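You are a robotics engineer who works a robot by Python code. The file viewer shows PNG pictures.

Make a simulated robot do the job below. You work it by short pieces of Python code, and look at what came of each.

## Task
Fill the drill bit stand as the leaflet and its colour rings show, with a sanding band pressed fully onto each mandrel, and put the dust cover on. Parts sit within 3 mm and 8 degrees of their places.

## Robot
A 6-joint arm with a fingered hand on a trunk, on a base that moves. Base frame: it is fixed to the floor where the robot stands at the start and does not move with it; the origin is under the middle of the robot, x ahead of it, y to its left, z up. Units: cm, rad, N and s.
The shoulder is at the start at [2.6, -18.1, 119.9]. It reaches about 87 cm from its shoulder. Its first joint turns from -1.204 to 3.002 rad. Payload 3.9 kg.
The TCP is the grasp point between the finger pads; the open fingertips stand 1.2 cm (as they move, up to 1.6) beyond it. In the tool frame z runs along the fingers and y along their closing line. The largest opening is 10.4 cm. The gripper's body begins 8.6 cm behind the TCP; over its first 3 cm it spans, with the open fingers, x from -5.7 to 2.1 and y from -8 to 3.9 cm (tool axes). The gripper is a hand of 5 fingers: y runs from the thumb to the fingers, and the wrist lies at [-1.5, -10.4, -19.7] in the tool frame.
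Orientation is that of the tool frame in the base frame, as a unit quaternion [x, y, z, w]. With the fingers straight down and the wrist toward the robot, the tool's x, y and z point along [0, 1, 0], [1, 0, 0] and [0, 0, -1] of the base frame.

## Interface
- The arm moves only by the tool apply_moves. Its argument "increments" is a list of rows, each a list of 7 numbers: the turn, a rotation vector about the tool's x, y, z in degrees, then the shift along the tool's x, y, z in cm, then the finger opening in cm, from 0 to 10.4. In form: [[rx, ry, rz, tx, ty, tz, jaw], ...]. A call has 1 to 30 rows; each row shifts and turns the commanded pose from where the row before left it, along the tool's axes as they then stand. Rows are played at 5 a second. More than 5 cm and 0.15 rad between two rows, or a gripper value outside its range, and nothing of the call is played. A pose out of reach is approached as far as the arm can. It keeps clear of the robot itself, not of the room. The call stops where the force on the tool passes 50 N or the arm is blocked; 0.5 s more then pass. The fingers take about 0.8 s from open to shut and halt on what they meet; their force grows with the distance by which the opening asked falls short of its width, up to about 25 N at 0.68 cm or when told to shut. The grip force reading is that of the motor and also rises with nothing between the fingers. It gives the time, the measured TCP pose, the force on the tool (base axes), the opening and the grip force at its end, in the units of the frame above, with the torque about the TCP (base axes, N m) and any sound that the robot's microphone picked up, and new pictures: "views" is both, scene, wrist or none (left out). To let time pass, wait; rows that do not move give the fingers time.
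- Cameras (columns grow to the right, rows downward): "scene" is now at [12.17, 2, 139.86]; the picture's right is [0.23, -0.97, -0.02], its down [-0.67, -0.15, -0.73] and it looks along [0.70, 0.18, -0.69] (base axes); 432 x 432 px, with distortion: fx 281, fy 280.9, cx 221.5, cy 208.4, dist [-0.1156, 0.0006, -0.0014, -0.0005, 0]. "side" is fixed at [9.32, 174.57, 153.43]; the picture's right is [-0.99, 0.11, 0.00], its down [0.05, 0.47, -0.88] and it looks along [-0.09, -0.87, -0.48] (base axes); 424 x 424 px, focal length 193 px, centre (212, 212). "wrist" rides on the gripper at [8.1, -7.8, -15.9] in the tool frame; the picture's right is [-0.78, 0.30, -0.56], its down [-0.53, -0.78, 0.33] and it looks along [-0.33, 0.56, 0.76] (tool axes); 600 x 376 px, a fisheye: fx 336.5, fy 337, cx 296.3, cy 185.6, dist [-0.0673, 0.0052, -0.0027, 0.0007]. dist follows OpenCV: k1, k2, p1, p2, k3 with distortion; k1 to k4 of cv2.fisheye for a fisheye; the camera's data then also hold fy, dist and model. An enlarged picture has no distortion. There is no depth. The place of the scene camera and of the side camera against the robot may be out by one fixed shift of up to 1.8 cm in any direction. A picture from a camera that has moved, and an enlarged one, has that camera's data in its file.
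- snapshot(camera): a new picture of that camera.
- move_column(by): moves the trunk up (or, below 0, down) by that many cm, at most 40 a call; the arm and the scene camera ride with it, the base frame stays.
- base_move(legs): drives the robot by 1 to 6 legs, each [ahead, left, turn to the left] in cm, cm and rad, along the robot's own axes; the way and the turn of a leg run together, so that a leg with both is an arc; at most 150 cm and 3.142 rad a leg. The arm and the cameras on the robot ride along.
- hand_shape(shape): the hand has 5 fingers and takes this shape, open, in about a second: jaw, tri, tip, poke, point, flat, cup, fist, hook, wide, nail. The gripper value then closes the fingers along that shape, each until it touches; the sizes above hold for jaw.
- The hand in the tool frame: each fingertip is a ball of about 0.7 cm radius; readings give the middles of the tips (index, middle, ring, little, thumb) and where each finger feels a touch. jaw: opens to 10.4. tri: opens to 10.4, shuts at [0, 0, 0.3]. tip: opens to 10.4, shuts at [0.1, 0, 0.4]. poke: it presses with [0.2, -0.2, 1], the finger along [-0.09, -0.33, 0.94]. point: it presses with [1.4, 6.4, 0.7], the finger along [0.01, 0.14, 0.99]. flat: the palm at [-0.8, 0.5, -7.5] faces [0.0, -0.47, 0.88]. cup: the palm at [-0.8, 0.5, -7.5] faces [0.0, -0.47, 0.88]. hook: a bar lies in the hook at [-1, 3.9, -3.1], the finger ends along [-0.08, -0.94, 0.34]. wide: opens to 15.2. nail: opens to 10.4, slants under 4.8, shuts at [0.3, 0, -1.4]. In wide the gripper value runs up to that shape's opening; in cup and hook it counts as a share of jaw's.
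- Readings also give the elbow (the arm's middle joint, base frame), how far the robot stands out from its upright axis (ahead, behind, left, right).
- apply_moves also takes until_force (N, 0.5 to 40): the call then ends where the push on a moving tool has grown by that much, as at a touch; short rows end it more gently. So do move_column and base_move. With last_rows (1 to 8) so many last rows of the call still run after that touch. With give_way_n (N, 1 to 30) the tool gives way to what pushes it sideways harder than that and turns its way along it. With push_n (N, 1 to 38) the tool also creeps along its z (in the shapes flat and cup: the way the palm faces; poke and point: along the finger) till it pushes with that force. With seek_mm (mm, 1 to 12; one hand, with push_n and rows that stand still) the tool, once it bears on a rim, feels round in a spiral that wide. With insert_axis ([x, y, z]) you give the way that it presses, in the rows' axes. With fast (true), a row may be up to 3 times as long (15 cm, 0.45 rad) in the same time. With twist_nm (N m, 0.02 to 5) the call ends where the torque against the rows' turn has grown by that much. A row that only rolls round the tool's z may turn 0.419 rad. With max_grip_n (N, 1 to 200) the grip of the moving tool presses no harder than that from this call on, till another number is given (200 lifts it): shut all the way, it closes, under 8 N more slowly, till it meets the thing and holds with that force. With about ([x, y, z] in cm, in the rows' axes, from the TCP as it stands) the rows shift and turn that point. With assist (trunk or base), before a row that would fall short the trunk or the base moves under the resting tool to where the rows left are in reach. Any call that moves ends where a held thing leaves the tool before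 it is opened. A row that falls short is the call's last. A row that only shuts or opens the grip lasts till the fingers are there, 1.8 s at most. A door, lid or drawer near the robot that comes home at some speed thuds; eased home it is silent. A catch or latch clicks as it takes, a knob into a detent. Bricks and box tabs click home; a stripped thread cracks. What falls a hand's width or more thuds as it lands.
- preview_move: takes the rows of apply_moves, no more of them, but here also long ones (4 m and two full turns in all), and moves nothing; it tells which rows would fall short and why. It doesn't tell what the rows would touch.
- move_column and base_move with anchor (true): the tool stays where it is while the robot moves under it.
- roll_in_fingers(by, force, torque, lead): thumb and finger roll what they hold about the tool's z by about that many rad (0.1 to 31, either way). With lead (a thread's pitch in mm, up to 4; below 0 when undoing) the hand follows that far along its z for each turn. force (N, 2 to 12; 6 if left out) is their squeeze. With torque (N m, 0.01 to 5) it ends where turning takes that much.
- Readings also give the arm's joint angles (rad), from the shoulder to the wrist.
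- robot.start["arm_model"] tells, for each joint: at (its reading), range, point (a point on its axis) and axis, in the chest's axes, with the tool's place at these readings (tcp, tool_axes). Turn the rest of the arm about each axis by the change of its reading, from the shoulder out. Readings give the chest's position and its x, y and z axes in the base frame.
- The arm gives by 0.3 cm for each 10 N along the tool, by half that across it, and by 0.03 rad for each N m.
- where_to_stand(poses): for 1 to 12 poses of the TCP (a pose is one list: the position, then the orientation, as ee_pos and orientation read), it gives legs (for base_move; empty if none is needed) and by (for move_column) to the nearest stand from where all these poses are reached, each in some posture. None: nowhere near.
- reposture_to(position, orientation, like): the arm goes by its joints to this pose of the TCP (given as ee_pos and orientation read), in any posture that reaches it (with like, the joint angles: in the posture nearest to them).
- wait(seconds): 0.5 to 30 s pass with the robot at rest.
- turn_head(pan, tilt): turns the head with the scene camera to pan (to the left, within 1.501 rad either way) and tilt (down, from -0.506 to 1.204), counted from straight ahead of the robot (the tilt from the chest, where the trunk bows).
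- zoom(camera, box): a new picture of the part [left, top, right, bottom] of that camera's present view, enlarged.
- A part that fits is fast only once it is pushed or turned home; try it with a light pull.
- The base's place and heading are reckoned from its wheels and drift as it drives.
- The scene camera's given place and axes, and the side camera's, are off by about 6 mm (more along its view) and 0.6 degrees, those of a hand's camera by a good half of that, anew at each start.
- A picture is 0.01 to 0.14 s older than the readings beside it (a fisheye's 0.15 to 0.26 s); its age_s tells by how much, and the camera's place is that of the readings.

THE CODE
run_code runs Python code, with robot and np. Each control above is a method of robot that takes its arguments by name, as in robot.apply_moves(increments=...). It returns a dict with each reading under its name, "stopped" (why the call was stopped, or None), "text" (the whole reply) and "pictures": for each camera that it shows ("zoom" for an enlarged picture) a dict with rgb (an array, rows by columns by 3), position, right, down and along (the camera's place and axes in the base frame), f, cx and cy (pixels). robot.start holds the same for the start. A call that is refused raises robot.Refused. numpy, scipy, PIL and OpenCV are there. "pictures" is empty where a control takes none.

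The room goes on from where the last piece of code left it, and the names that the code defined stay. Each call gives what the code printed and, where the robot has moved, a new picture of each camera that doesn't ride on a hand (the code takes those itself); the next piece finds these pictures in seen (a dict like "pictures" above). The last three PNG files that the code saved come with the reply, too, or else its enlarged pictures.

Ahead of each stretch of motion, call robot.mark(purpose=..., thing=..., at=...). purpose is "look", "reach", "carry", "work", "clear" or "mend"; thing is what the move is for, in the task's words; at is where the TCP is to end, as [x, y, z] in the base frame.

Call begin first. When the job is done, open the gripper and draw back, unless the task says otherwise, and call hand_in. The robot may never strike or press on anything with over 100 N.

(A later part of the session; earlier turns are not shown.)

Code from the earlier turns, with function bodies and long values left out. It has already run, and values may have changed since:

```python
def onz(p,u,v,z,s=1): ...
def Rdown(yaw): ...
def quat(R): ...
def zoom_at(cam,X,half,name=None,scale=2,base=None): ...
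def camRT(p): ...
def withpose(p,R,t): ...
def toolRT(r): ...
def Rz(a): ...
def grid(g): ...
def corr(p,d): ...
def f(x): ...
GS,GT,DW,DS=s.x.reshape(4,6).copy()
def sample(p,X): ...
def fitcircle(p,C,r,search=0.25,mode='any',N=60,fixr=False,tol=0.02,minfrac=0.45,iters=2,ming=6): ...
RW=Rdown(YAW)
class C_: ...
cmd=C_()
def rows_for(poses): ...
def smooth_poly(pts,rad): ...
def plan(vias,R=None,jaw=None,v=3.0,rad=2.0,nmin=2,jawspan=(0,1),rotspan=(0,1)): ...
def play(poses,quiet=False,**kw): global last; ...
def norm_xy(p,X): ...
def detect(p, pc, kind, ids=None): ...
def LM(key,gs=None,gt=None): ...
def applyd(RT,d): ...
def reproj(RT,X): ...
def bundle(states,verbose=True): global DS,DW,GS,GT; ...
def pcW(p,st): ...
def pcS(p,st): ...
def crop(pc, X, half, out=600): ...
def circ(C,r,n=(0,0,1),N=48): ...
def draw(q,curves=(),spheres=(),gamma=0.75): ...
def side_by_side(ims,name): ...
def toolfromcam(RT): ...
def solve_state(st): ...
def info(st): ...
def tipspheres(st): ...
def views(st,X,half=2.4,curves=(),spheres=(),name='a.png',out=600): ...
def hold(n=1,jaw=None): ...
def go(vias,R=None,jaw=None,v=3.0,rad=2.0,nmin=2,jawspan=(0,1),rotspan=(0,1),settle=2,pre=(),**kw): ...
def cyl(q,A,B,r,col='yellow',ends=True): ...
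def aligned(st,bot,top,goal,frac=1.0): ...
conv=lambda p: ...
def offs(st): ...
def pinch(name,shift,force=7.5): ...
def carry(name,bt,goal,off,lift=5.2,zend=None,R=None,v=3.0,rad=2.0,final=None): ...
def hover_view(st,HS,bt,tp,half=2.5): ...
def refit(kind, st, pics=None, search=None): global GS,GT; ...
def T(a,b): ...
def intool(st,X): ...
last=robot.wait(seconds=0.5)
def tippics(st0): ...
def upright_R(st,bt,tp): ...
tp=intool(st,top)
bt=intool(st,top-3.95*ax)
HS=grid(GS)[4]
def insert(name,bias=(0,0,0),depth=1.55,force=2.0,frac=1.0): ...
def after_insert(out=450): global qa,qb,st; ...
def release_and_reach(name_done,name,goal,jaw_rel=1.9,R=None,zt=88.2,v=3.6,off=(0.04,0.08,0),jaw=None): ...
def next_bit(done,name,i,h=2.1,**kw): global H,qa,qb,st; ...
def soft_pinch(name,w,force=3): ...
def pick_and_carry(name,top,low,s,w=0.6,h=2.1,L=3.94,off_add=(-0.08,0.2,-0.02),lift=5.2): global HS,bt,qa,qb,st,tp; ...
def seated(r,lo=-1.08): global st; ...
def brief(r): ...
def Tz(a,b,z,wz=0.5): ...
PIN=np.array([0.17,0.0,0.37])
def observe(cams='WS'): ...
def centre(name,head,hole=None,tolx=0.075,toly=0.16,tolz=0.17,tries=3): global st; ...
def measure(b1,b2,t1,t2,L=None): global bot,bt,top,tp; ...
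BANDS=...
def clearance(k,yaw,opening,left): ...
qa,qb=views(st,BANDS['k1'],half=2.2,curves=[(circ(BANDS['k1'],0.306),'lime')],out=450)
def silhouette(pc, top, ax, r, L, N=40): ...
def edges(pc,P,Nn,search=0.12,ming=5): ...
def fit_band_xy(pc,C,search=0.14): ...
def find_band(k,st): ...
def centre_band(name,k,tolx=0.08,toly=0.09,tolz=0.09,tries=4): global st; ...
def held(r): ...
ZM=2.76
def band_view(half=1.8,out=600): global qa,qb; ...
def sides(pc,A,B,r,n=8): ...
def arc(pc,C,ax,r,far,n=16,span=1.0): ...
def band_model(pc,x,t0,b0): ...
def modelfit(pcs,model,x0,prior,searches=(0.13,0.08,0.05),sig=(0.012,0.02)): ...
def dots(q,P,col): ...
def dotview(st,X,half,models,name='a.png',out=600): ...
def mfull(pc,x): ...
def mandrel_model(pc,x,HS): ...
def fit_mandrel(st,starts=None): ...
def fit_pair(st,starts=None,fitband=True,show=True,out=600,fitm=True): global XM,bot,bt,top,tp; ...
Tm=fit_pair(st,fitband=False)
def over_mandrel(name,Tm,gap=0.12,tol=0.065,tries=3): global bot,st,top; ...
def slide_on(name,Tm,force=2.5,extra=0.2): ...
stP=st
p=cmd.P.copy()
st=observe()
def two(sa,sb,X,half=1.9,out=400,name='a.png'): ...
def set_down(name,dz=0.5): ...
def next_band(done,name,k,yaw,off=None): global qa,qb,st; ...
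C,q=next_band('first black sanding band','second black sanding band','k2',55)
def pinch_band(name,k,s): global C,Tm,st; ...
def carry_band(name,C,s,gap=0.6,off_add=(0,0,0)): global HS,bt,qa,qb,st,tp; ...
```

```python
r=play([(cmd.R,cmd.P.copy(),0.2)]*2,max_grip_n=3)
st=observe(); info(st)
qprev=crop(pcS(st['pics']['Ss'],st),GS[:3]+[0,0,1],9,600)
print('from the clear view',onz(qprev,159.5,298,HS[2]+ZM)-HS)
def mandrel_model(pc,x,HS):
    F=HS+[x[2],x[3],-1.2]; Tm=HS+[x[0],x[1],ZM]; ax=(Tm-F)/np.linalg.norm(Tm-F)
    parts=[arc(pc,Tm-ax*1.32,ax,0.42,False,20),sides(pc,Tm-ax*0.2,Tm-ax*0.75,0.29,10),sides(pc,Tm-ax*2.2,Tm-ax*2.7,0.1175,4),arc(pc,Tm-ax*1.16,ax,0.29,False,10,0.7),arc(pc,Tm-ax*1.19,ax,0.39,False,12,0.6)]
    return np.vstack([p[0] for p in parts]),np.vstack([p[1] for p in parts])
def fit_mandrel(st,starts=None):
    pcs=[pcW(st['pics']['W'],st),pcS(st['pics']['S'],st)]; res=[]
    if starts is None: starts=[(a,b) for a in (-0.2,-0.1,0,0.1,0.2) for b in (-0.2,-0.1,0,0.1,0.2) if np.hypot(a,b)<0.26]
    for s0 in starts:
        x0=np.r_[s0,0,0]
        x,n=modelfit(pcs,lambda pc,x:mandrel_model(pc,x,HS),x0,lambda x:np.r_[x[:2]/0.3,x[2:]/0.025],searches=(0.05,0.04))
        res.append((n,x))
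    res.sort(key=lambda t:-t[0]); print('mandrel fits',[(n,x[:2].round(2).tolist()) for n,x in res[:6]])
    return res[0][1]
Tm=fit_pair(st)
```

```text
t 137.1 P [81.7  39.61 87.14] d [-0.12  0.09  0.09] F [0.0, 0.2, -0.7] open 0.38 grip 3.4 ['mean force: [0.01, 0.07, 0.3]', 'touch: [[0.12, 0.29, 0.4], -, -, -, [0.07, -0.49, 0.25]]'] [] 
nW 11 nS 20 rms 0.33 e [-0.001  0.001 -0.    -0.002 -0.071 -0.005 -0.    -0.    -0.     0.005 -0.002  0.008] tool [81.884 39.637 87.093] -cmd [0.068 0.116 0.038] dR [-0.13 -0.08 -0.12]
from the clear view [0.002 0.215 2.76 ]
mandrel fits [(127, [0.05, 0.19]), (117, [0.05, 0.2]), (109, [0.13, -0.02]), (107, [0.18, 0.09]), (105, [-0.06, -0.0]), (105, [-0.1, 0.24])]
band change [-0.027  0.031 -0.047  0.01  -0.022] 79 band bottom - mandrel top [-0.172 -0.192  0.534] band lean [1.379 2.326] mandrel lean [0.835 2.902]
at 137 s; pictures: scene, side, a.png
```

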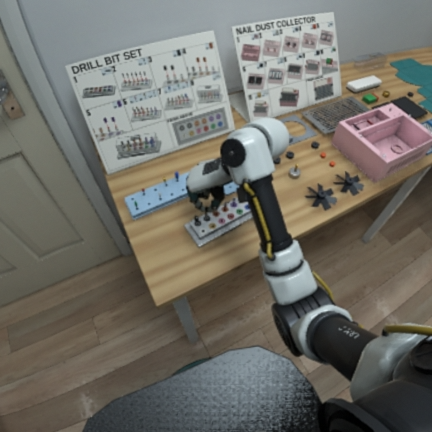

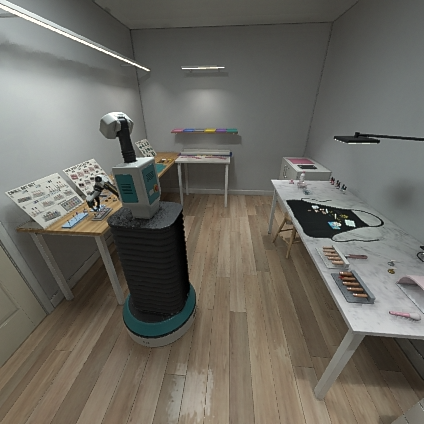

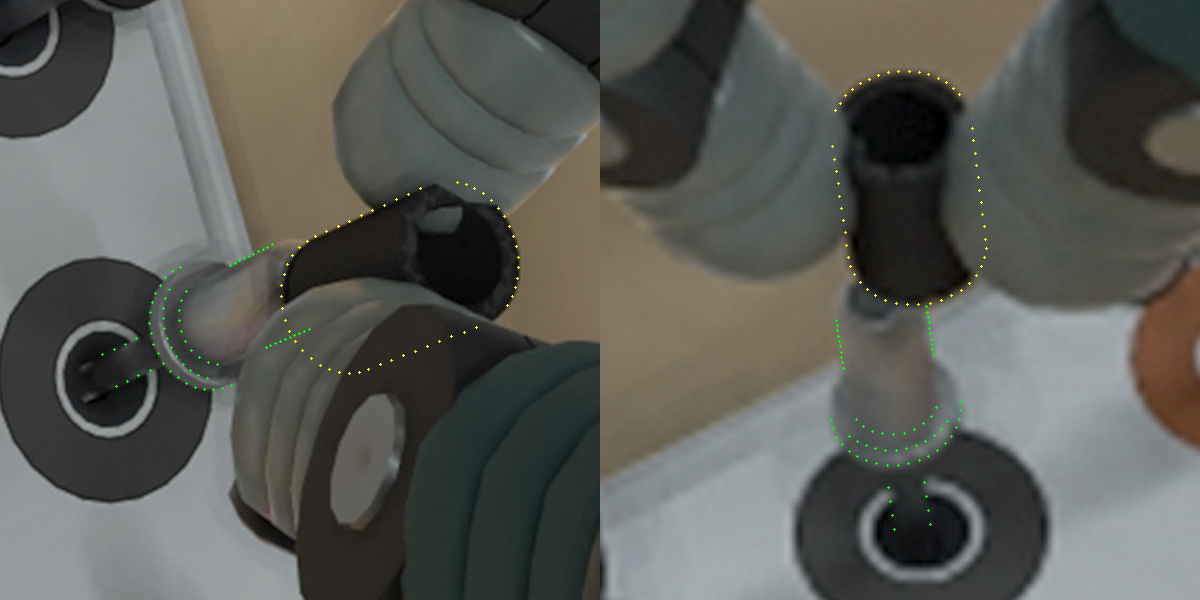

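```python
def start_on(name,Tm,depth=0.5):
    global st
    gap=(st['P']+st['R']@bt-Tm)[2]; tot=gap+depth; p=cmd.P.copy()
    robot.mark(purpose='work',thing=name,at=(p+[0,0,-gap-1.16]).tolist())
    r=play([(cmd.R,p+[0,0,-tot*u],cmd.jaw) for u in (0.3,0.6,0.85,1.0,1.0)],until_force=2.0)
    st=observe(); t0=tp.copy(); b0=bt.copy()
    Tm2=fit_pair(st,starts=[XM[:2]],out=400)
    ch=max(np.linalg.norm(tp-t0),np.linalg.norm(bt-b0)); dz=(st['P']+st['R']@bt-Tm2)[2]
    print('moved in hand %.2f'%ch,'depth %.2f'%dz)
    return r['stopped'] is None and ch<0.13 and dz<-0.3,Tm2
def press_home(name,over=0.45,grip=6):
    global st
    b=st['P']+st['R']@bt; dz=b[2]-(HS[2]+ZM-1.16); lat=np.r_[(HS-b)[:2],0]*0.8; p=cmd.P.copy()
    robot.mark(purpose='work',thing=name,at=(p+lat+[0,0,-dz]).tolist())
    ps=[(cmd.R,p+(lat+[0,0,-dz])*u,0.0) for u in (0.35,0.7,1.0)]
    ps+=[(cmd.R,p+lat+[0,0,-dz-over*u],0.0) for u in (0.33,0.66,1.0,1.0)]
    r=play(ps,max_grip_n=grip,until_force=8)
    st=observe()
    return 'snap' in r['text']
name='second black sanding band'
ok=over_mandrel(name,Tm); print(ok)
if ok:
    ok,Tm=start_on(name,Tm); print(ok)
```

```text
over 0 [-0.172 -0.192  0.414]
over 1 [ 0.006 -0.167 -0.014]
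over 2 [ 0.044  0.032 -0.064]
True
t 140.1 P [81.93 39.85 86.08] d [-0.04  0.04 -0.01] F [-0.3, -0.3, -0.2] open 0.38 grip 3.2 ['touch: [[0.03, 0.29, 0.37], -, -, -, [0.12, -0.51, 0.31]]'] [] 
mandrel fits [(104, [0.11, 0.19])]
band change [-0.038  0.011  0.006 -0.065  0.031] 67 band bottom - mandrel top [ 0.055  0.009 -0.446] band lean [-1.402  4.433] mandrel lean [1.579 2.788]
moved in hand 0.07 depth -0.45
True
at 140 s; pictures: scene, side, a.png
```

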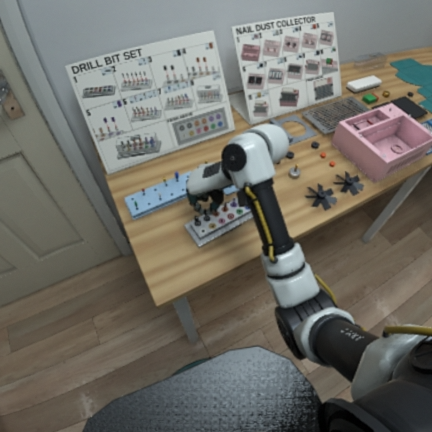

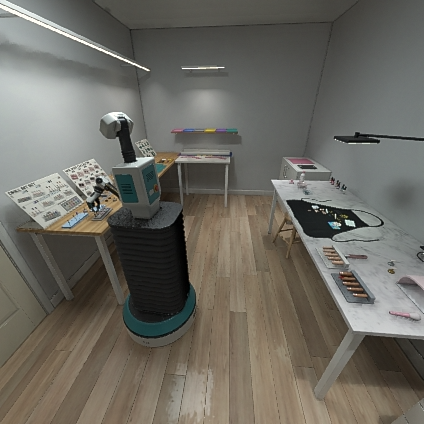

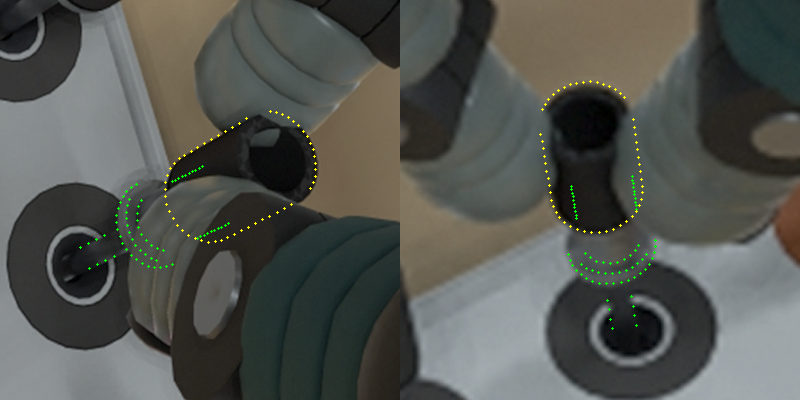

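```python
snap=press_home(name); print(snap)
stP=st
def pull_check(name):
    global st
    p=cmd.P.copy(); robot.mark(purpose='work',thing=name,at=(p+[0,0,0.55]).tolist())
    r=play([(cmd.R,p+[0,0,z],cmd.jaw) for z in (0.25,0.55,0.55,0.55)],max_grip_n=3)
    st=observe(); print('tool rose',st['P']-stP['P'])
    two(stP,st,HS+[0,0,1.7],out=350)
if snap: pull_check(name)
else: views(st,HS+[0,0,1.7],half=1.9)
```

```text
t 141.8 P [82.02 39.59 85.14] d [ 0.19 -0.06  0.21] F [0.1, 0.4, 5.2] open 0.39 grip 5.9 ['touch: [[0.12, 0.3, 0.36], -, -, -, [0.06, -0.55, 0.29]]', 'heard: snap'] ['heard: snap'] 
True
t 143.1 P [81.85 39.74 85.47] d [ 0.02  0.09 -0.01] F [-0.1, -0.6, -0.1] open 0.24 grip 3.0 ['mean force: [-0.06, 0.16, -0.13]', 'touch: [[0.09, 0.41, 0.37], -, -, -, [0.1, -0.48, 0.36]]'] [] 
tool rose [-0.009  0.102  0.339]
at 143 s; pictures: scene, side, a.png
```

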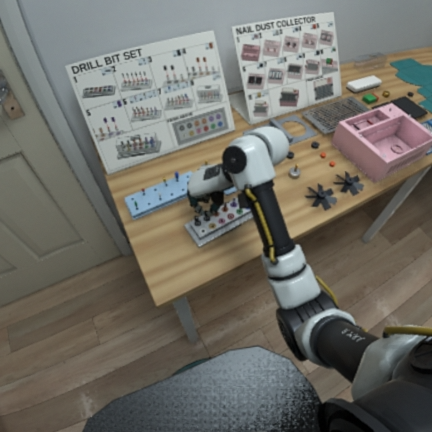

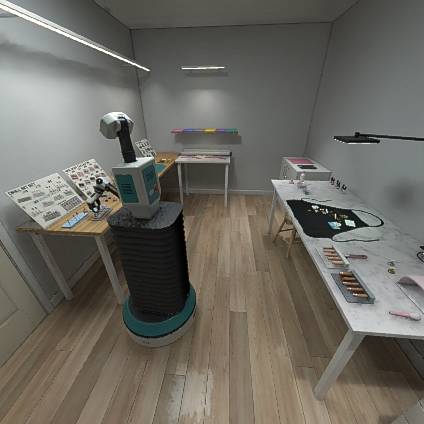

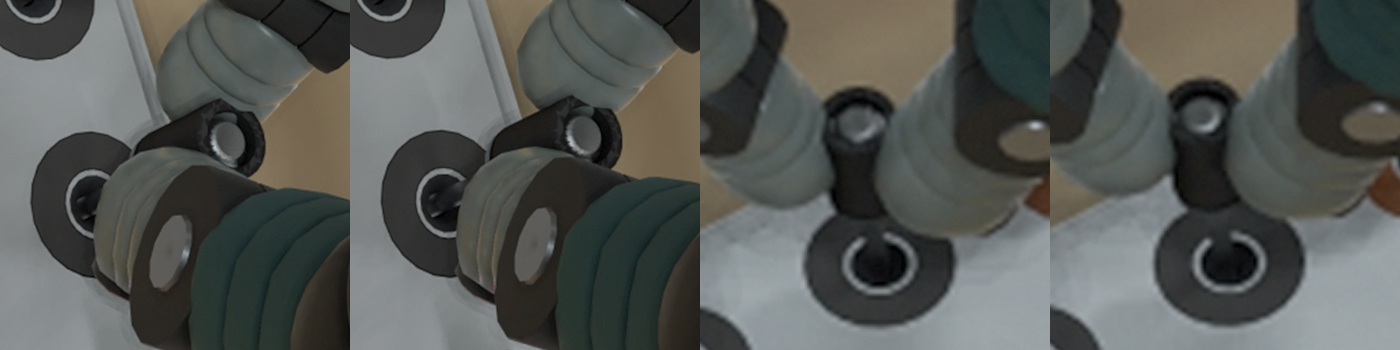

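```python
def pinch_band(name,k,s):
    global st,Tm,C
    ok,C=centre_band(name,k); assert ok
    robot.mark(purpose='reach',thing=name,at=cmd.P.tolist())
    r=play([(cmd.R,cmd.P.copy(),j) for j in (1.15,0.62,0.0,0.0)],max_grip_n=3)
    if not held(r):
        st=observe(); views(st,C,half=2.0); print('NOT HELD'); return False
    carry_band(name,C,s)
    Tm=fit_pair(st,out=500)
    return True
set_down(name,0.3)
done=name; name='first orange sanding band'
C,q=next_band(done,name,'o1',42)
assert q>0.5 and np.linalg.norm(C-BANDS['o1'])<0.2
pinch_band(name,'o1',2)
```

```text
t 147.9 P [88.95 24.17 83.42] d [ 0.2   0.19 -0.1 ] F [-0.6, -0.4, -0.2] open 1.47 grip 0.0 ['mean force: [-0.28, 0.04, -0.27]'] [] 
nW 12 nS 24 rms 0.46 e [-0.001  0.001  0.    -0.017  0.161 -0.126  0.     0.     0.     0.002  0.002  0.007] tool [88.899 24.05  83.526] -cmd [0.151 0.066 0.006] dR [-0.17 -0.15  0.01]
o1 found [ 0.032 -0.012  0.   ] q 0.97
o1 found [ 0.032 -0.012  0.   ] q 0.97
centre 0 [ 0.001 -0.026  1.595]
o1 found [ 0.037 -0.018  0.   ] q 1.00
centre 1 [ 0.104 -0.031 -0.04 ]
o1 found [ 0.028 -0.015  0.   ] q 1.00
centre 2 [-0.1    0.016 -0.027]
o1 found [ 0.027 -0.014  0.   ] q 1.00
centre 3 [-0.046 -0.007  0.063]
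t 152.3 P [88.81 24.01 81.98] d [0.09 0.05 0.01] F [0.0, 0.1, 0.6] open 1.26 grip 3.2 ['mean force: [0.07, 0.08, 0.1]', 'touch: [[0.07, 0.43, 0.32], -, -, -, [-0.08, -0.52, 0.29]]'] [] 
t 155.2 P [81.57 36.78 87.22] d [ 0.06 -0.04 -0.02] F [0.8, 0.0, -0.4] open 0.95 grip 3.0 ['mean force: [-0.09, -0.35, -0.38]', 'touch: [[0.17, 0.45, 0.24], -, -, -, [-0.05, -0.47, 0.3]]'] [] 
nW 14 nS 24 rms 0.36 e [-0.002  0.     0.001 -0.099  0.008 -0.057 -0.    -0.    -0.     0.005  0.001  0.005] tool [81.676 36.762 87.199] -cmd [ 0.17  -0.06  -0.043] dR [-0.23 -0.16  0.05]
mandrel fits [(126, [0.08, 0.02]), (123, [0.07, 0.01]), (119, [0.1, 0.04]), (113, [-0.08, 0.02]), (108, [-0.24, 0.03]), (106, [0.2, -0.02])]
band change [ 0.024 -0.051 -0.027 -0.108 -0.01 ] 87 band bottom - mandrel top [-0.064 -0.299  0.528] band lean [2.232 2.598] mandrel lean [1.245 0.174]
at 155 s; pictures: scene, side, a.png
```

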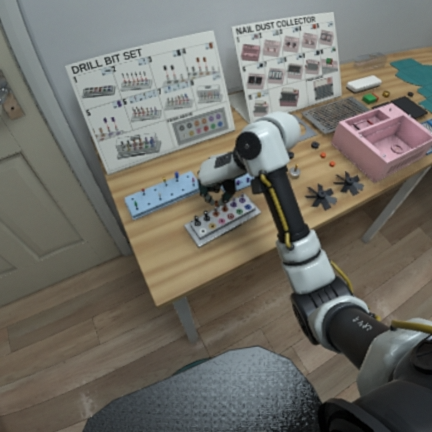

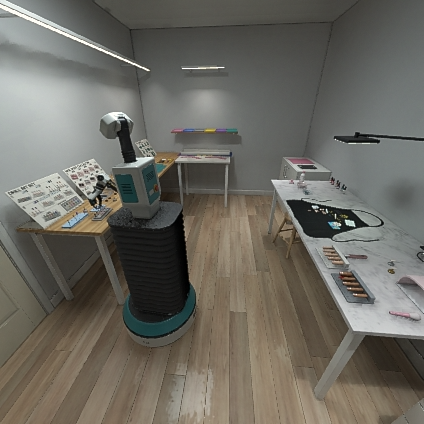

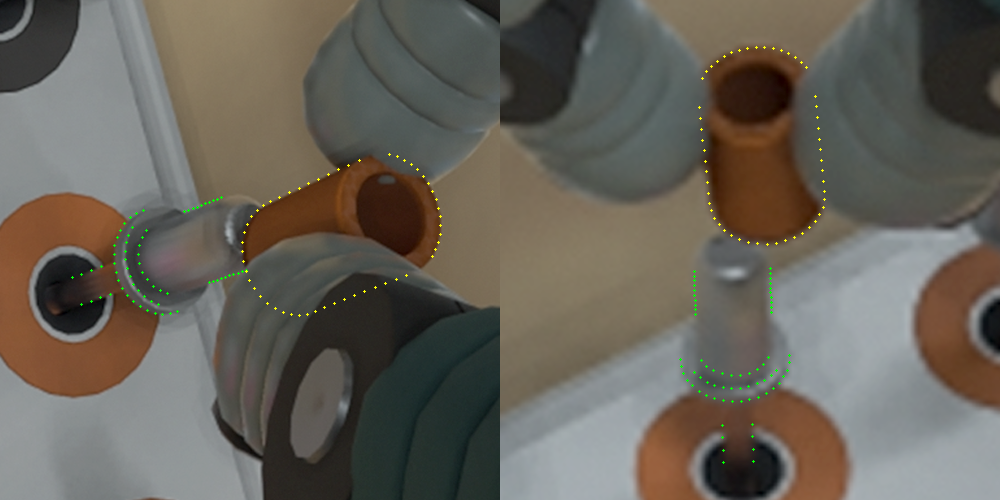

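```python
def fit_band_on(name):
    global Tm,stP
    if not over_mandrel(name,Tm): print('NOT ALIGNED'); return False
    ok,Tm=start_on(name,Tm)
    if not ok: print('NOT STARTED'); return False
    snap=press_home(name); stP=st
    if snap: pull_check(name)
    else: views(st,HS+[0,0,1.7],half=1.9); print('NO SNAP')
    return snap
fit_band_on(name)
```

```text
over 0 [-0.064 -0.299  0.408]
over 1 [-0.093  0.026  0.009]
over 2 [-0.021  0.056 -0.027]
t 158.6 P [81.63 37.25 86.36] d [0. 0. 0.] F [-0.3, -0.1, 0.2] open 0.95 grip 2.7 ['touch: [[0.1, 0.36, 0.28], -, -, -, [-0.04, -0.51, 0.32]]'] [] stopped in row 5: the force on the tool changed by as much as was asked; th
mandrel fits [(104, [0.08, 0.05])]
band change [-0.01   0.013  0.023 -0.084  0.036] 80 band bottom - mandrel top [ 0.087  0.101 -0.271] band lean [-0.375  5.077] mandrel lean [0.819 0.191]
moved in hand 0.09 depth -0.27
NOT STARTED
at 159 s; pictures: scene, side, a.png
```

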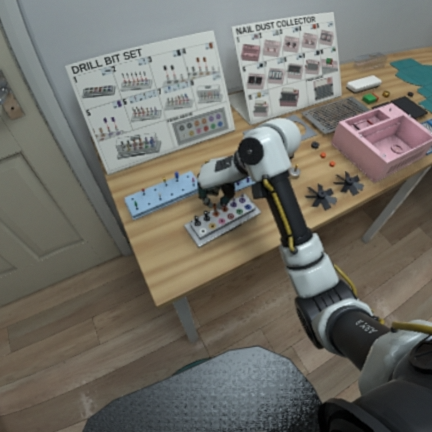

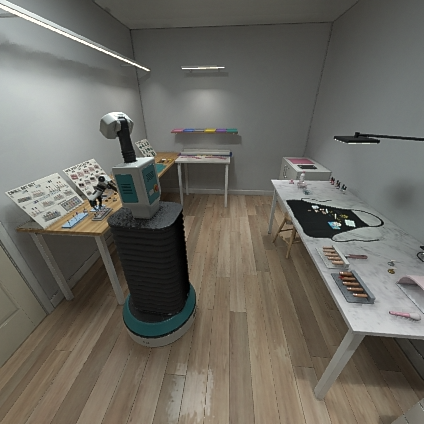

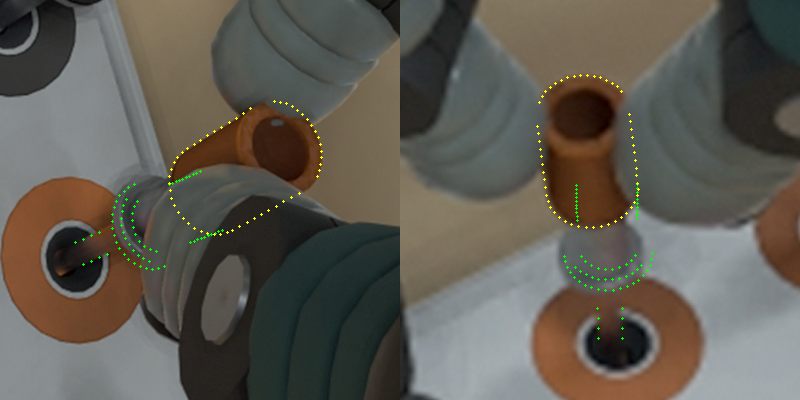

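```python
Tm=fit_pair(st,fitband=False,out=500)
print('band bottom - hole axis',(st['P']+st['R']@bt-HS),'top',(st['P']+st['R']@tp-HS))
```

```text
mandrel fits [(114, [0.13, 0.18]), (109, [0.13, 0.09]), (105, [-0.01, 0.09]), (105, [0.25, 0.09]), (103, [0.01, 0.25]), (102, [-0.04, 0.18])]
band change [0. 0. 0. 0. 0.] 0 band bottom - mandrel top [ 0.031 -0.029 -0.271] band lean [-0.375  5.077] mandrel lean [1.926 2.942]
band bottom - hole axis [0.162 0.153 2.489] top [0.153 0.267 3.781]
at 159 s; pictures: a.png
```

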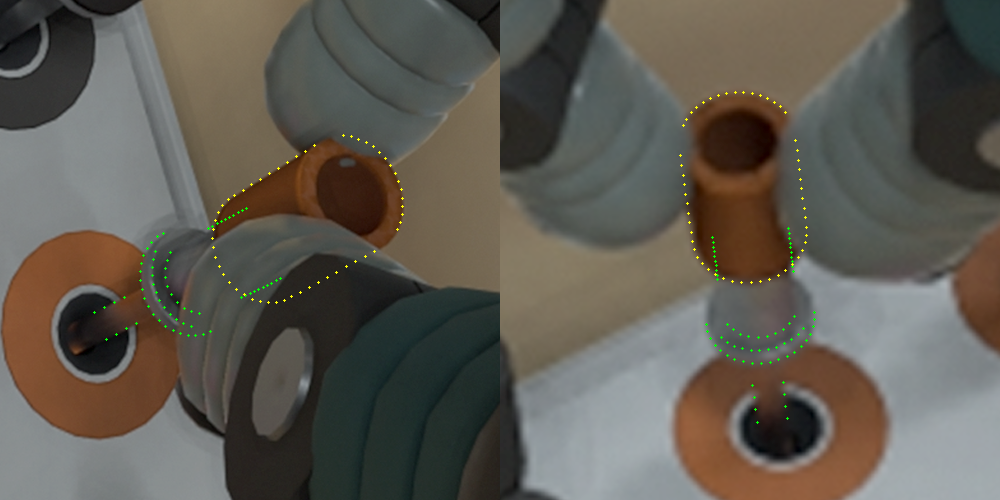

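```python
def press_home(name,over=0.45,grip=6):
    global st
    b=st['P']+st['R']@bt; t=st['P']+st['R']@tp; dz=b[2]-(HS[2]+ZM-1.16); lat=np.r_[(HS-(0.3*b+0.7*t))[:2],0]*0.9; p=cmd.P.copy()
    robot.mark(purpose='work',thing=name,at=(p+lat+[0,0,-dz]).tolist())
    ps=[(cmd.R,p+lat*ul+[0,0,-dz*u],0.0) for u,ul in ((0.25,0.6),(0.62,1.0),(1.0,1.0))]
    ps+=[(cmd.R,p+lat+[0,0,-dz-over*u],0.0) for u in (0.33,0.66,1.0,1.0)]
    r=play(ps,max_grip_n=grip,until_force=8)
    st=observe()
    return 'snap' in r['text']
snap=press_home(name); stP=st; print(snap)
if snap: pull_check(name)
else: views(st,HS+[0,0,1.7],half=1.9)
```

```text
t 160.4 P [81.51 36.9  85.11] d [ 0.02 -0.14  0.09] F [0.1, 1.3, 5.8] open 0.6 grip 5.9 ['touch: [[0.08, 0.35, 0.42], -, -, -, [0.01, -0.43, 0.3]]', 'heard: snap'] ['heard: snap'] 
True
t 161.6 P [81.51 36.77 85.59] d [ 0.02 -0.27  0.02] F [0.3, -1.1, -0.8] open 0.51 grip 2.9 ['mean force: [-0.09, 0.26, -0.15]', 'touch: [[0.01, 0.26, 0.42], -, -, -, [0.04, -0.57, 0.38]]'] [] 
tool rose [-0.056 -0.077  0.277]
at 162 s; pictures: scene, side, a.png
```

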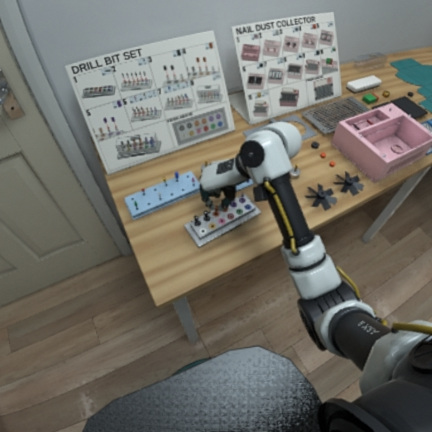

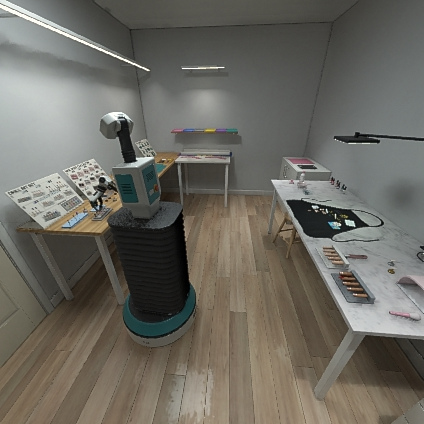

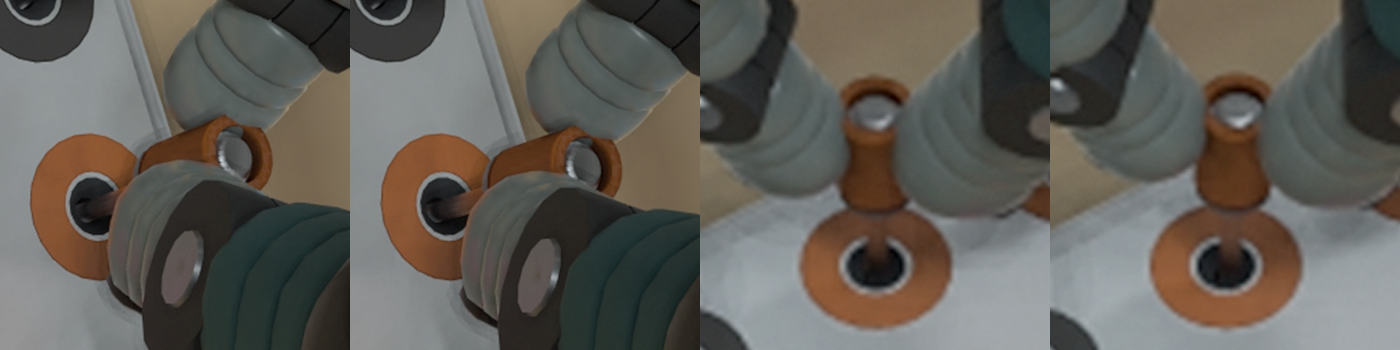

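```python
def pull_check(name,dz=0.85):
    global st
    p=cmd.P.copy(); robot.mark(purpose='work',thing=name,at=(p+[0,0,dz]).tolist())
    r=play([(cmd.R,p+[0,0,dz*u],cmd.jaw) for u in (0.45,1,1,1)],max_grip_n=3)
    st=observe(); print('tool rose',st['P']-stP['P'])
    two(stP,st,HS+[0,0,1.7],out=350)
pull_check(name,0.4)
```

```text
t 162.5 P [81.57 36.98 85.89] d [ 0.08 -0.06 -0.08] F [-0.3, 0.5, 0.0] open 0.51 grip 3.3 ['mean force: [-0.24, 0.22, 0.17]', 'touch: [[-0.02, 0.41, 0.44], -, -, -, [-0.07, -0.51, 0.33]]'] [] 
tool rose [-0.043  0.03   0.707]
at 163 s; pictures: scene, side, a.png
```

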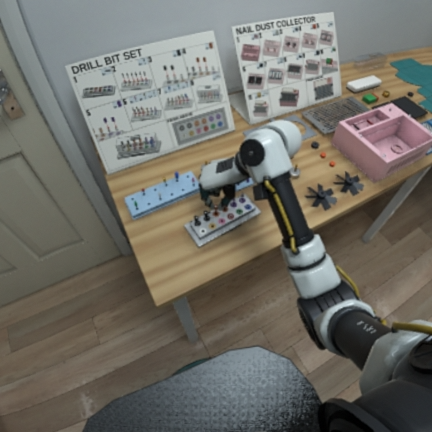

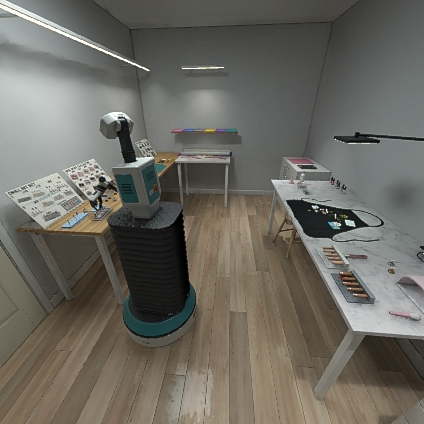

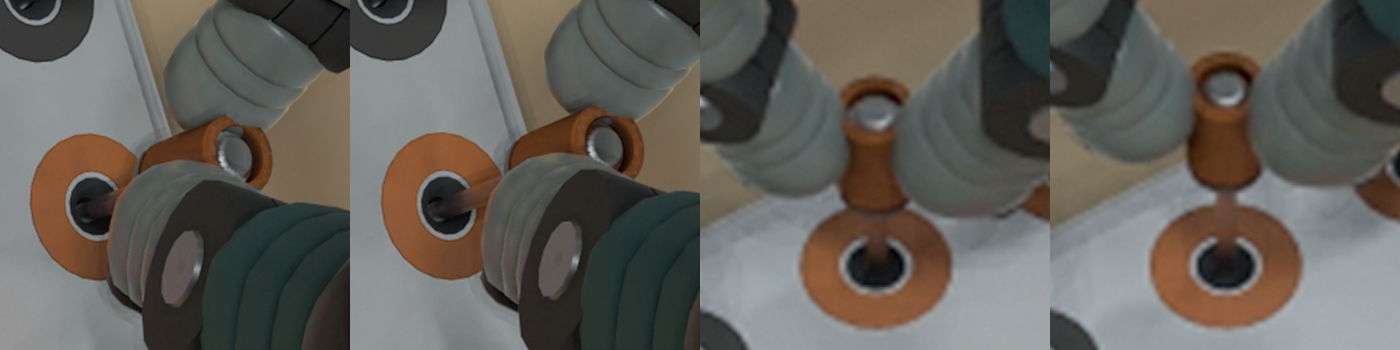

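```python
def centre_band(name,k,tolx=0.11,toly=0.11,tolz=0.11,tries=4):
    global st
    for i in range(tries+1):
        C,q=find_band(k,st)
        if q<0.3: C=BANDS[k]
        d=intool(st,C+[0,0,-0.44])-PIN
        print('centre',i,d)
        if (abs(d[0])<tolx and abs(d[1])<toly and abs(d[2])<tolz) or i==tries: break
        tgt=cmd.P+st['R']@d*(1.0 if abs(d[2])>0.5 else 0.65)
        robot.mark(purpose='reach',thing=name,at=tgt.tolist())
        go([tgt],nmin=2,v=1.0,quiet=True); st=observe()
    return abs(d[0])<tolx+0.03 and abs(d[1])<toly+0.05,C
set_down(name,0.5)
done=name; name='second orange sanding band'
C,q=next_band(done,name,'o2',30)
assert q>0.5 and np.linalg.norm(C-BANDS['o2'])<0.2
pinch_band(name,'o2',3)
```

```text
t 167.4 P [90.03 21.62 83.58] d [ 0.2  -0.12  0.06] F [-1.0, -0.8, -0.7] open 1.68 grip 0.1 ['mean force: [-0.05, 0.38, 0.04]'] [] 
nW 6 nS 24 rms 0.59 e [-0.001 -0.001 -0.002 -0.151  0.198 -0.044  0.    -0.     0.     0.001  0.002  0.005] tool [89.952 21.576 83.486] -cmd [ 0.119 -0.16  -0.034] dR [-0.05  0.06  0.1 ]
o2 found [0.013 0.002 0.   ] q 1.00
o2 found [0.013 0.002 0.   ] q 1.00
centre 0 [0.14  0.046 1.556]
o2 found [0.002 0.002 0.   ] q 0.88
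centre 1 [-0.04  -0.091  0.128]
o2 found [-0.014  0.007  0.   ] q 1.00
centre 2 [ 0.019  0.101 -0.03 ]
t 171.4 P [89.74 21.66 81.92] d [-0.02 -0.17  0.04] F [0.5, -0.3, 0.9] open 0.85 grip 3.5 ['mean force: [0.11, -0.11, -0.06]', 'touch: [[0.09, 0.37, 0.37], -, -, -, [-0.03, -0.34, 0.3]]'] [] 
t 174.3 P [81.17 34.41 87.15] d [-0.1  -0.03  0.  ] F [0.3, -0.4, 0.1] open 0.95 grip 2.8 ['mean force: [0.21, -0.02, -0.12]', 'touch: [[0.13, 0.33, 0.26], -, -, -, [0.14, -0.35, 0.2]]'] [] 
nW 15 nS 24 rms 0.29 e [ 0.001  0.001 -0.001 -0.038 -0.037  0.024 -0.    -0.     0.     0.001  0.002 -0.001] tool [81.26  34.467 87.158] -cmd [-0.009  0.025  0.009] dR [0.01 0.18 0.05]
mandrel fits [(126, [0.05, -0.03]), (117, [0.04, -0.06]), (116, [0.06, -0.02]), (112, [0.08, -0.05]), (108, [0.18, -0.04]), (105, [0.17, -0.1])]
band change [-0.062 -0.029 -0.093 -0.071 -0.033] 92 band bottom - mandrel top [-0.21   0.15   0.558] band lean [1.484 1.939] mandrel lean [ 1.03  -0.048]
at 174 s; pictures: scene, side, a.png
```

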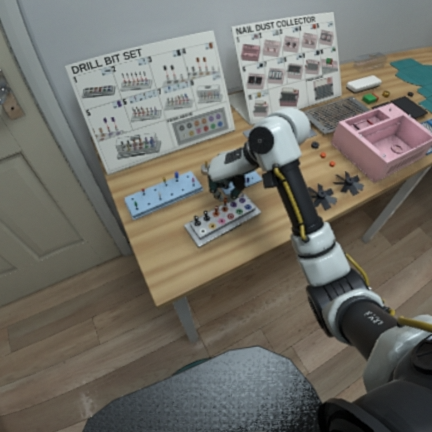

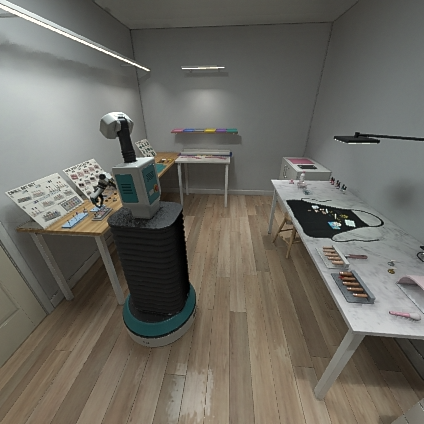

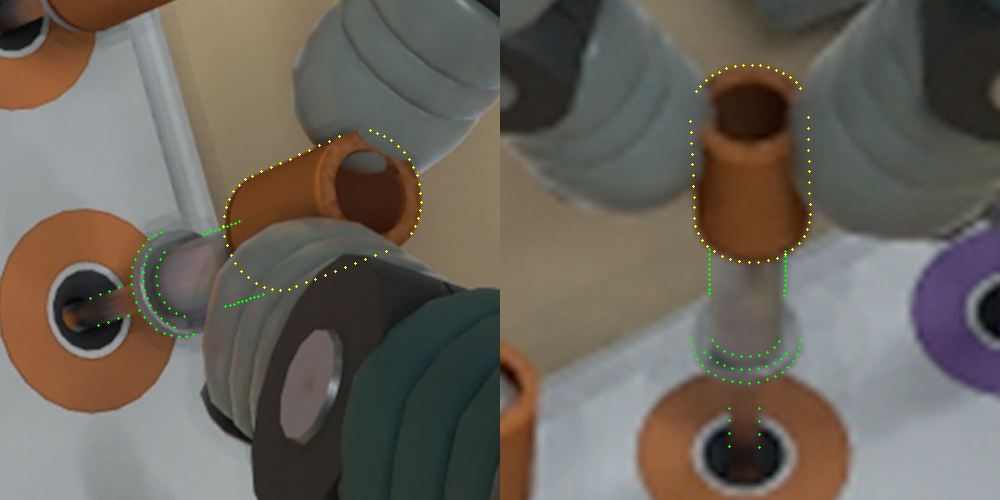

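```python
def start_on(name,Tm,depth=0.5):
    global st
    gap=(st['P']+st['R']@bt-Tm)[2]; tot=gap+depth; p=cmd.P.copy()
    robot.mark(purpose='work',thing=name,at=(p+[0,0,-gap-1.16]).tolist())
    r=play([(cmd.R,p+[0,0,-tot*u],cmd.jaw) for u in (0.3,0.6,0.85,1.0,1.0)],until_force=2.0)
    st=observe(); t0=tp.copy(); b0=bt.copy()
    Tm2=fit_pair(st,out=400)
    ch=max(np.linalg.norm(tp-t0),np.linalg.norm(bt-b0)); d=st['P']+st['R']@bt-Tm2
    print('moved in hand %.2f'%ch,'depth %.2f'%d[2])
    return ch<0.14 and (d[2]<-0.35 or (d[2]<-0.2 and np.linalg.norm(d[:2])<0.08)),Tm2
fit_band_on(name)
```

```text
over 0 [-0.21   0.15   0.438]
over 1 [ 0.051  0.021 -0.107]
t 176.6 P [81.52 34.14 86.12] d [ 0.06 -0.13 -0.08] F [-0.9, -0.4, 0.5] open 0.95 grip 3.2 ['touch: [[0.1, 0.37, 0.3], -, -, -, [0.12, -0.37, 0.3]]'] [] 
mandrel fits [(121, [0.13, -0.03]), (114, [0.12, -0.06]), (107, [0.16, 0.01]), (104, [0.12, 0.13]), (102, [0.02, 0.1]), (101, [0.04, 0.16])]
band change [ 0.001 -0.01  -0.019  0.036 -0.009] 91 band bottom - mandrel top [ 0.063  0.011 -0.499] band lean [ 1.029 -1.282] mandrel lean [ 2.035 -0.25 ]
moved in hand 0.04 depth -0.50
t 178.3 P [81.32 34.2  85.15] d [ 0.05 -0.1   0.06] F [0.1, 0.0, 3.8] open 0.82 grip 6.1 ['touch: [[0.15, 0.42, 0.27], -, -, -, [0.04, -0.45, 0.19]]', 'heard: snap'] ['heard: snap'] 
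t 179.6 P [81.35 34.34 86.06] d [0.08 0.04 0.12] F [-0.1, 1.2, -0.2] open 0.83 grip 2.6 ['mean force: [-0.12, 0.2, -0.19]', 'touch: [[0.07, 0.34, 0.28], -, -, -, [0.06, -0.45, 0.26]]'] [] 
tool rose [0.028 0.005 0.853]
at 180 s; pictures: scene, side, a.png
```

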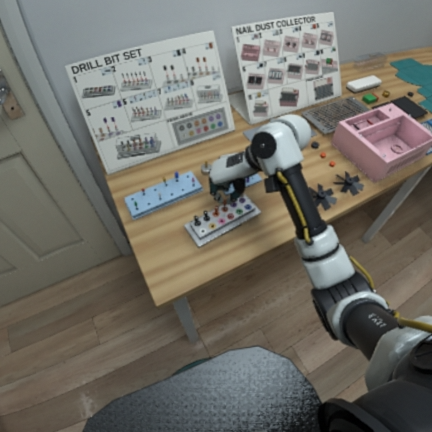

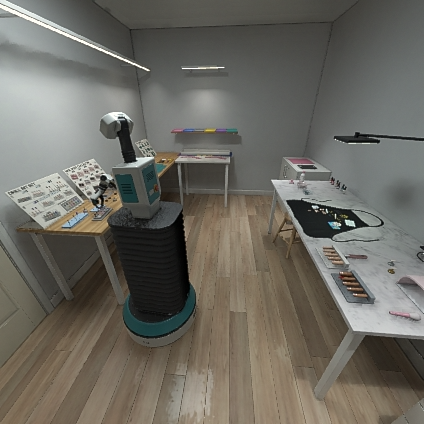

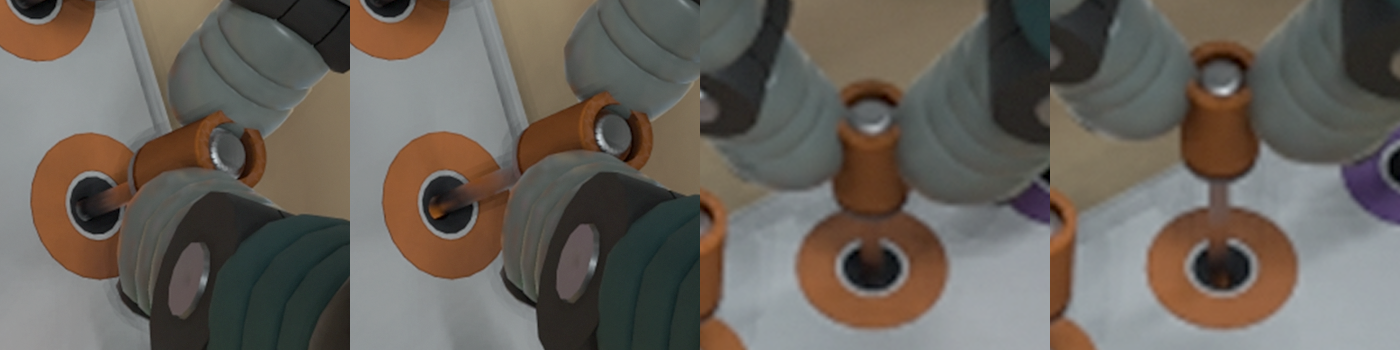

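```python
set_down(name,0.75)
done=name; name='first purple sanding band'
C,q=next_band(done,name,'p1',26)
assert q>0.5 and np.linalg.norm(C-BANDS['p1'])<0.2
pinch_band(name,'p1',4)
```

```text
t 184.2 P [86.39 24.99 83.37] d [ 0.01 -0.13 -0.15] F [-0.1, -0.9, -0.1] open 1.91 grip 0.2 ['mean force: [0.57, -0.19, 0.16]'] [] 
nW 12 nS 24 rms 0.36 e [-0.     0.001 -0.001  0.041  0.037 -0.133 -0.    -0.     0.    -0.007 -0.003  0.009] tool [86.426 25.116 83.382] -cmd [ 0.05  -0.002 -0.138] dR [ 0.33 -0.01  0.06]
p1 found [ 0.025 -0.011  0.   ] q 0.92
p1 found [ 0.025 -0.011  0.   ] q 0.92
centre 0 [-0.02   0.047  1.453]
p1 found [ 0.028 -0.014  0.   ] q 0.92
centre 1 [-0.022  0.034  0.044]
t 187.4 P [86.54 25.12 82.08] d [ 0.11 -0.01  0.01] F [-0.3, 0.2, 0.0] open 0.26 grip 3.0 ['mean force: [-0.15, -0.07, -0.04]', 'touch: [[0.08, 0.29, 0.39], -, -, -, [0.05, -0.5, 0.38]]'] [] 
t 189.4 P [81.08 31.73 87.24] d [ 0.09 -0.01 -0.09] F [0.1, -0.1, 0.8] open 0.25 grip 3.1 ['mean force: [0.12, 0.02, 0.11]', 'touch: [[0.15, 0.36, 0.29], -, -, -, [0.04, -0.46, 0.28]]'] [] 
nW 17 nS 24 rms 0.30 e [-0.002  0.001 -0.001  0.067 -0.016  0.085  0.     0.    -0.    -0.005 -0.005  0.013] tool [81.123 31.839 87.167] -cmd [ 0.134  0.095 -0.167] dR [-0.04  0.16 -0.22]
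mandrel fits [(121, [0.13, -0.05]), (120, [0.12, -0.07]), (116, [-0.05, -0.07]), (103, [-0.06, -0.07]), (103, [0.0, 0.11]), (103, [0.19, -0.1])]
band change [-0.116 -0.014 -0.054 -0.124  0.067] 68 band bottom - mandrel top [-0.064  0.023  0.593] band lean [-2.736  5.082] mandrel lean [ 2.227 -0.567]
at 189 s; pictures: scene, side, a.png
```

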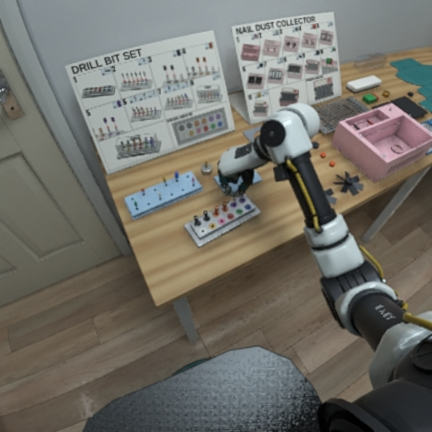

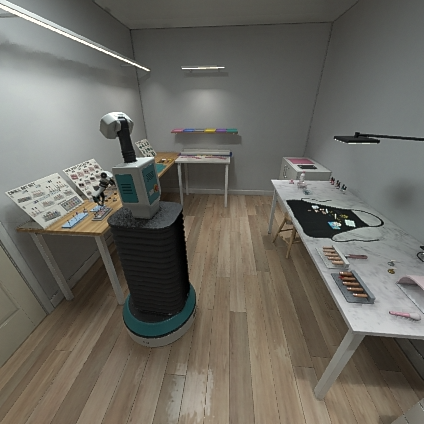

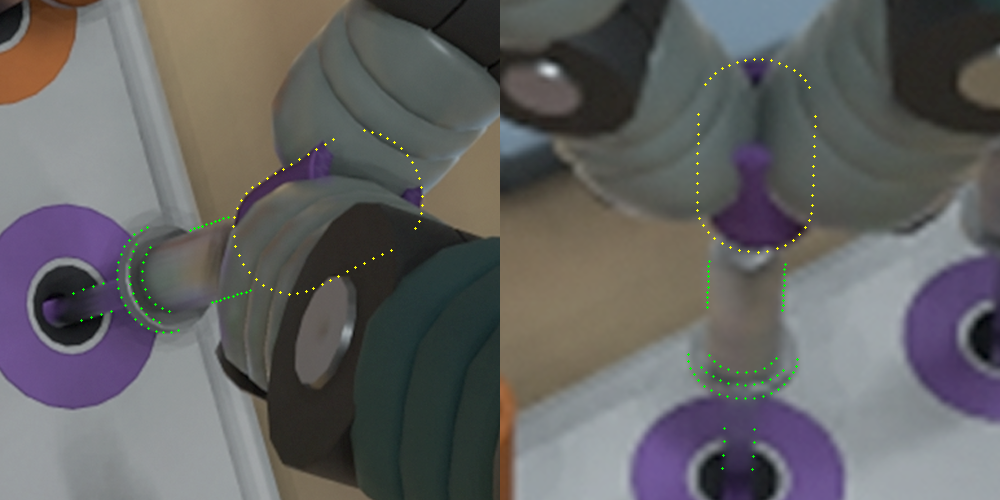

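```python
print(last['fingertips'])
def pull_check(name,dz=0.75):
    global st
    p=cmd.P.copy(); robot.mark(purpose='work',thing=name,at=(p+[0,0,dz]).tolist())
    r=play([(cmd.R,p+[0,0,dz*u],cmd.jaw) for u in (0.45,1,1,1)],max_grip_n=3)
    st=observe(); print('tool rose',st['P']-stP['P'])
    two(stP,st,HS+[0,0,1.7],out=350)
Tm=fit_pair(st,fitm=False,show=False)
fit_band_on(name)
```

```text
[[0.09, 0.59, 0.34], [-0.77, -0.33, -5.27], [-2.53, -0.57, -6.13], [-3.64, -0.7, -6.63], [0.09, -0.8, 0.2]]
band change [-0.034 -0.04  -0.046 -0.005  0.051] 68 band bottom - mandrel top [-0.11   0.019  0.644] band lean [-2.216  3.52 ] mandrel lean [ 2.227 -0.567]
over 0 [-0.11   0.019  0.524]
over 1 [-0.037 -0.183  0.15 ]
over 2 [ 0.066 -0.065  0.04 ]
over 3 [0.025 0.008 0.086]
t 193.6 P [81.16 31.76 85.96] d [ 0.06 -0.11 -0.04] F [0.2, 0.7, 0.3] open 0.17 grip 3.6 ['touch: [[0.08, 0.24, 0.24], -, -, -, [0.01, -0.46, 0.29]]'] [] 
mandrel fits [(114, [0.13, 0.01]), (109, [-0.03, 0.01]), (107, [0.18, 0.04]), (105, [0.19, -0.11]), (103, [0.12, 0.08]), (102, [-0.04, -0.01])]
band change [-0.056  0.029 -0.006  0.001  0.019] 70 band bottom - mandrel top [ 0.025 -0.024 -0.544] band lean [-3.538  2.487] mandrel lean [1.952 0.319]
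moved in hand 0.07 depth -0.54
t 195.1 P [81.05 31.74 85.17] d [ 0.03 -0.1   0.23] F [-0.8, 0.3, 4.8] open 0.05 grip 6.0 ['touch: [[0.06, 0.35, 0.28], -, -, -, [0.03, -0.54, 0.19]]', 'heard: snap'] ['heard: snap'] 
t 196.4 P [80.97 31.87 85.55] d [-0.05  0.03 -0.14] F [-0.5, -0.2, -0.7] open 0.0 grip 2.6 ['mean force: [0.14, 0.03, -0.09]', 'touch: [[0.11, 0.25, 0.4], -, -, -, [0.15, -0.51, 0.33]]'] [] 
tool rose [-0.151  0.051  0.458]
at 196 s; pictures: scene, side, a.png
```

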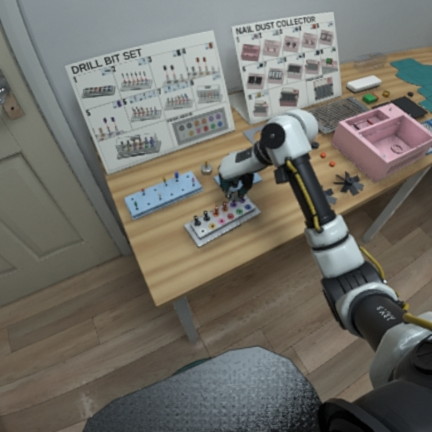

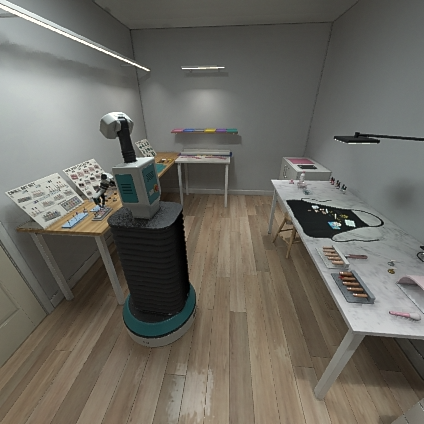

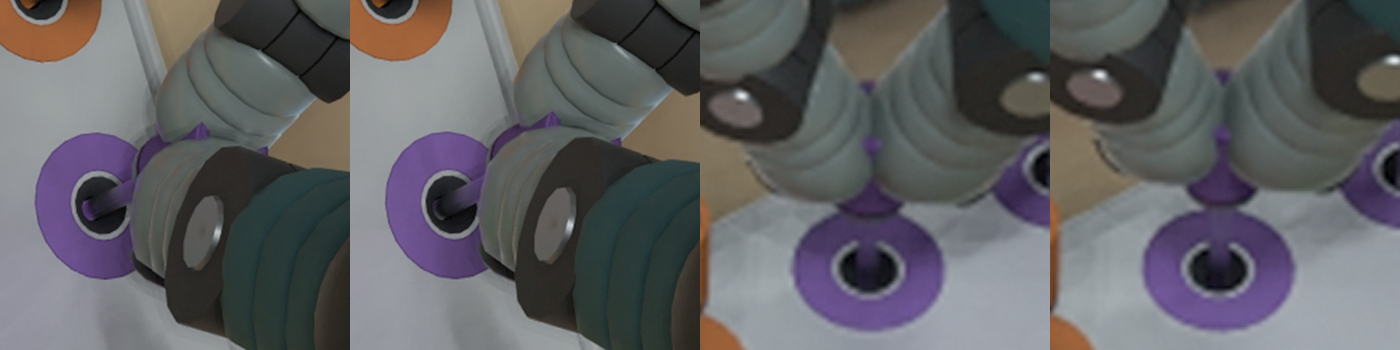

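```python
def pinch_band(name,k,s):
    global st,Tm,C
    ok,C=centre_band(name,k); assert ok
    robot.mark(purpose='reach',thing=name,at=cmd.P.tolist())
    r=play([(cmd.R,cmd.P.copy(),j) for j in (1.15,0.62,0.62,0.62,0.0)],max_grip_n=3)
    if not held(r):
        st=observe(); views(st,C,half=2.0); print('NOT HELD'); return False
    carry_band(name,C,s)
    Tm=fit_pair(st,out=500)
    return True
set_down(name,0.35)
done=name; name='second purple sanding band'
C,q=next_band(done,name,'p2',28)
assert q>0.5 and np.linalg.norm(C-BANDS['p2'])<0.2
draw(crop(pcS(st['pics']['Ss'],st),GS[:3]+[0,0,1],9,600)).save('b.png')
pinch_band(name,'p2',5)
```

```text
t 200.9 P [85.4  22.18 83.74] d [-0.09 -0.21  0.22] F [0.9, -0.8, -0.2] open 1.84 grip 0.0 ['mean force: [0.23, -0.1, -0.29]'] [] 
nW 9 nS 24 rms 0.25 e [ 0.001 -0.001 -0.    -0.003 -0.011 -0.038  0.     0.     0.    -0.009  0.007  0.011] tool [85.502 22.095 83.609] -cmd [ 0.008 -0.299  0.089] dR [ 0.05 -0.11 -0.18]
p2 found [0.008 0.004 0.   ] q 0.88
p2 found [0.008 0.004 0.   ] q 0.88
centre 0 [0.268 0.181 1.679]
p2 found [0.01  0.004 0.   ] q 0.85
centre 1 [-0.159 -0.188 -0.006]
p2 found [0.004 0.007 0.   ] q 0.92
centre 2 [-0.04  -0.029 -0.018]
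t 204.9 P [85.46 22.5  81.92] d [-0.01 -0.07  0.08] F [0.3, 0.6, -0.1] open 0.74 grip 3.2 ['mean force: [0.05, -0.02, 0.13]', 'touch: [[0.17, 0.34, 0.41], -, -, -, [0.03, -0.42, 0.28]]'] [] 
t 207.0 P [80.38 29.03 86.95] d [-0.25 -0.27 -0.16] F [0.2, -1.0, -0.2] open 0.73 grip 3.4 ['mean force: [-0.03, -0.24, -0.55]', 'touch: [[0.13, 0.42, 0.44], -, -, -, [-0.01, -0.42, 0.25]]'] [] 
nW 19 nS 24 rms 0.33 e [ 0.     0.001  0.    -0.074 -0.104  0.068 -0.     0.     0.    -0.007 -0.002  0.007] tool [80.575 29.223 86.944] -cmd [-0.052 -0.073 -0.168] dR [ 0.07 -0.07  0.15]
mandrel fits [(121, [0.12, -0.01]), (118, [0.12, -0.05]), (106, [-0.05, -0.1]), (106, [-0.05, -0.02]), (106, [0.14, 0.0]), (105, [0.09, -0.19])]
band change [ 0.061 -0.017  0.028 -0.059  0.008] 90 band bottom - mandrel top [-0.219 -0.018  0.373] band lean [1.385 1.802] mandrel lean [1.834 0.105]
at 207 s; pictures: scene, side, b.png, a.png
```

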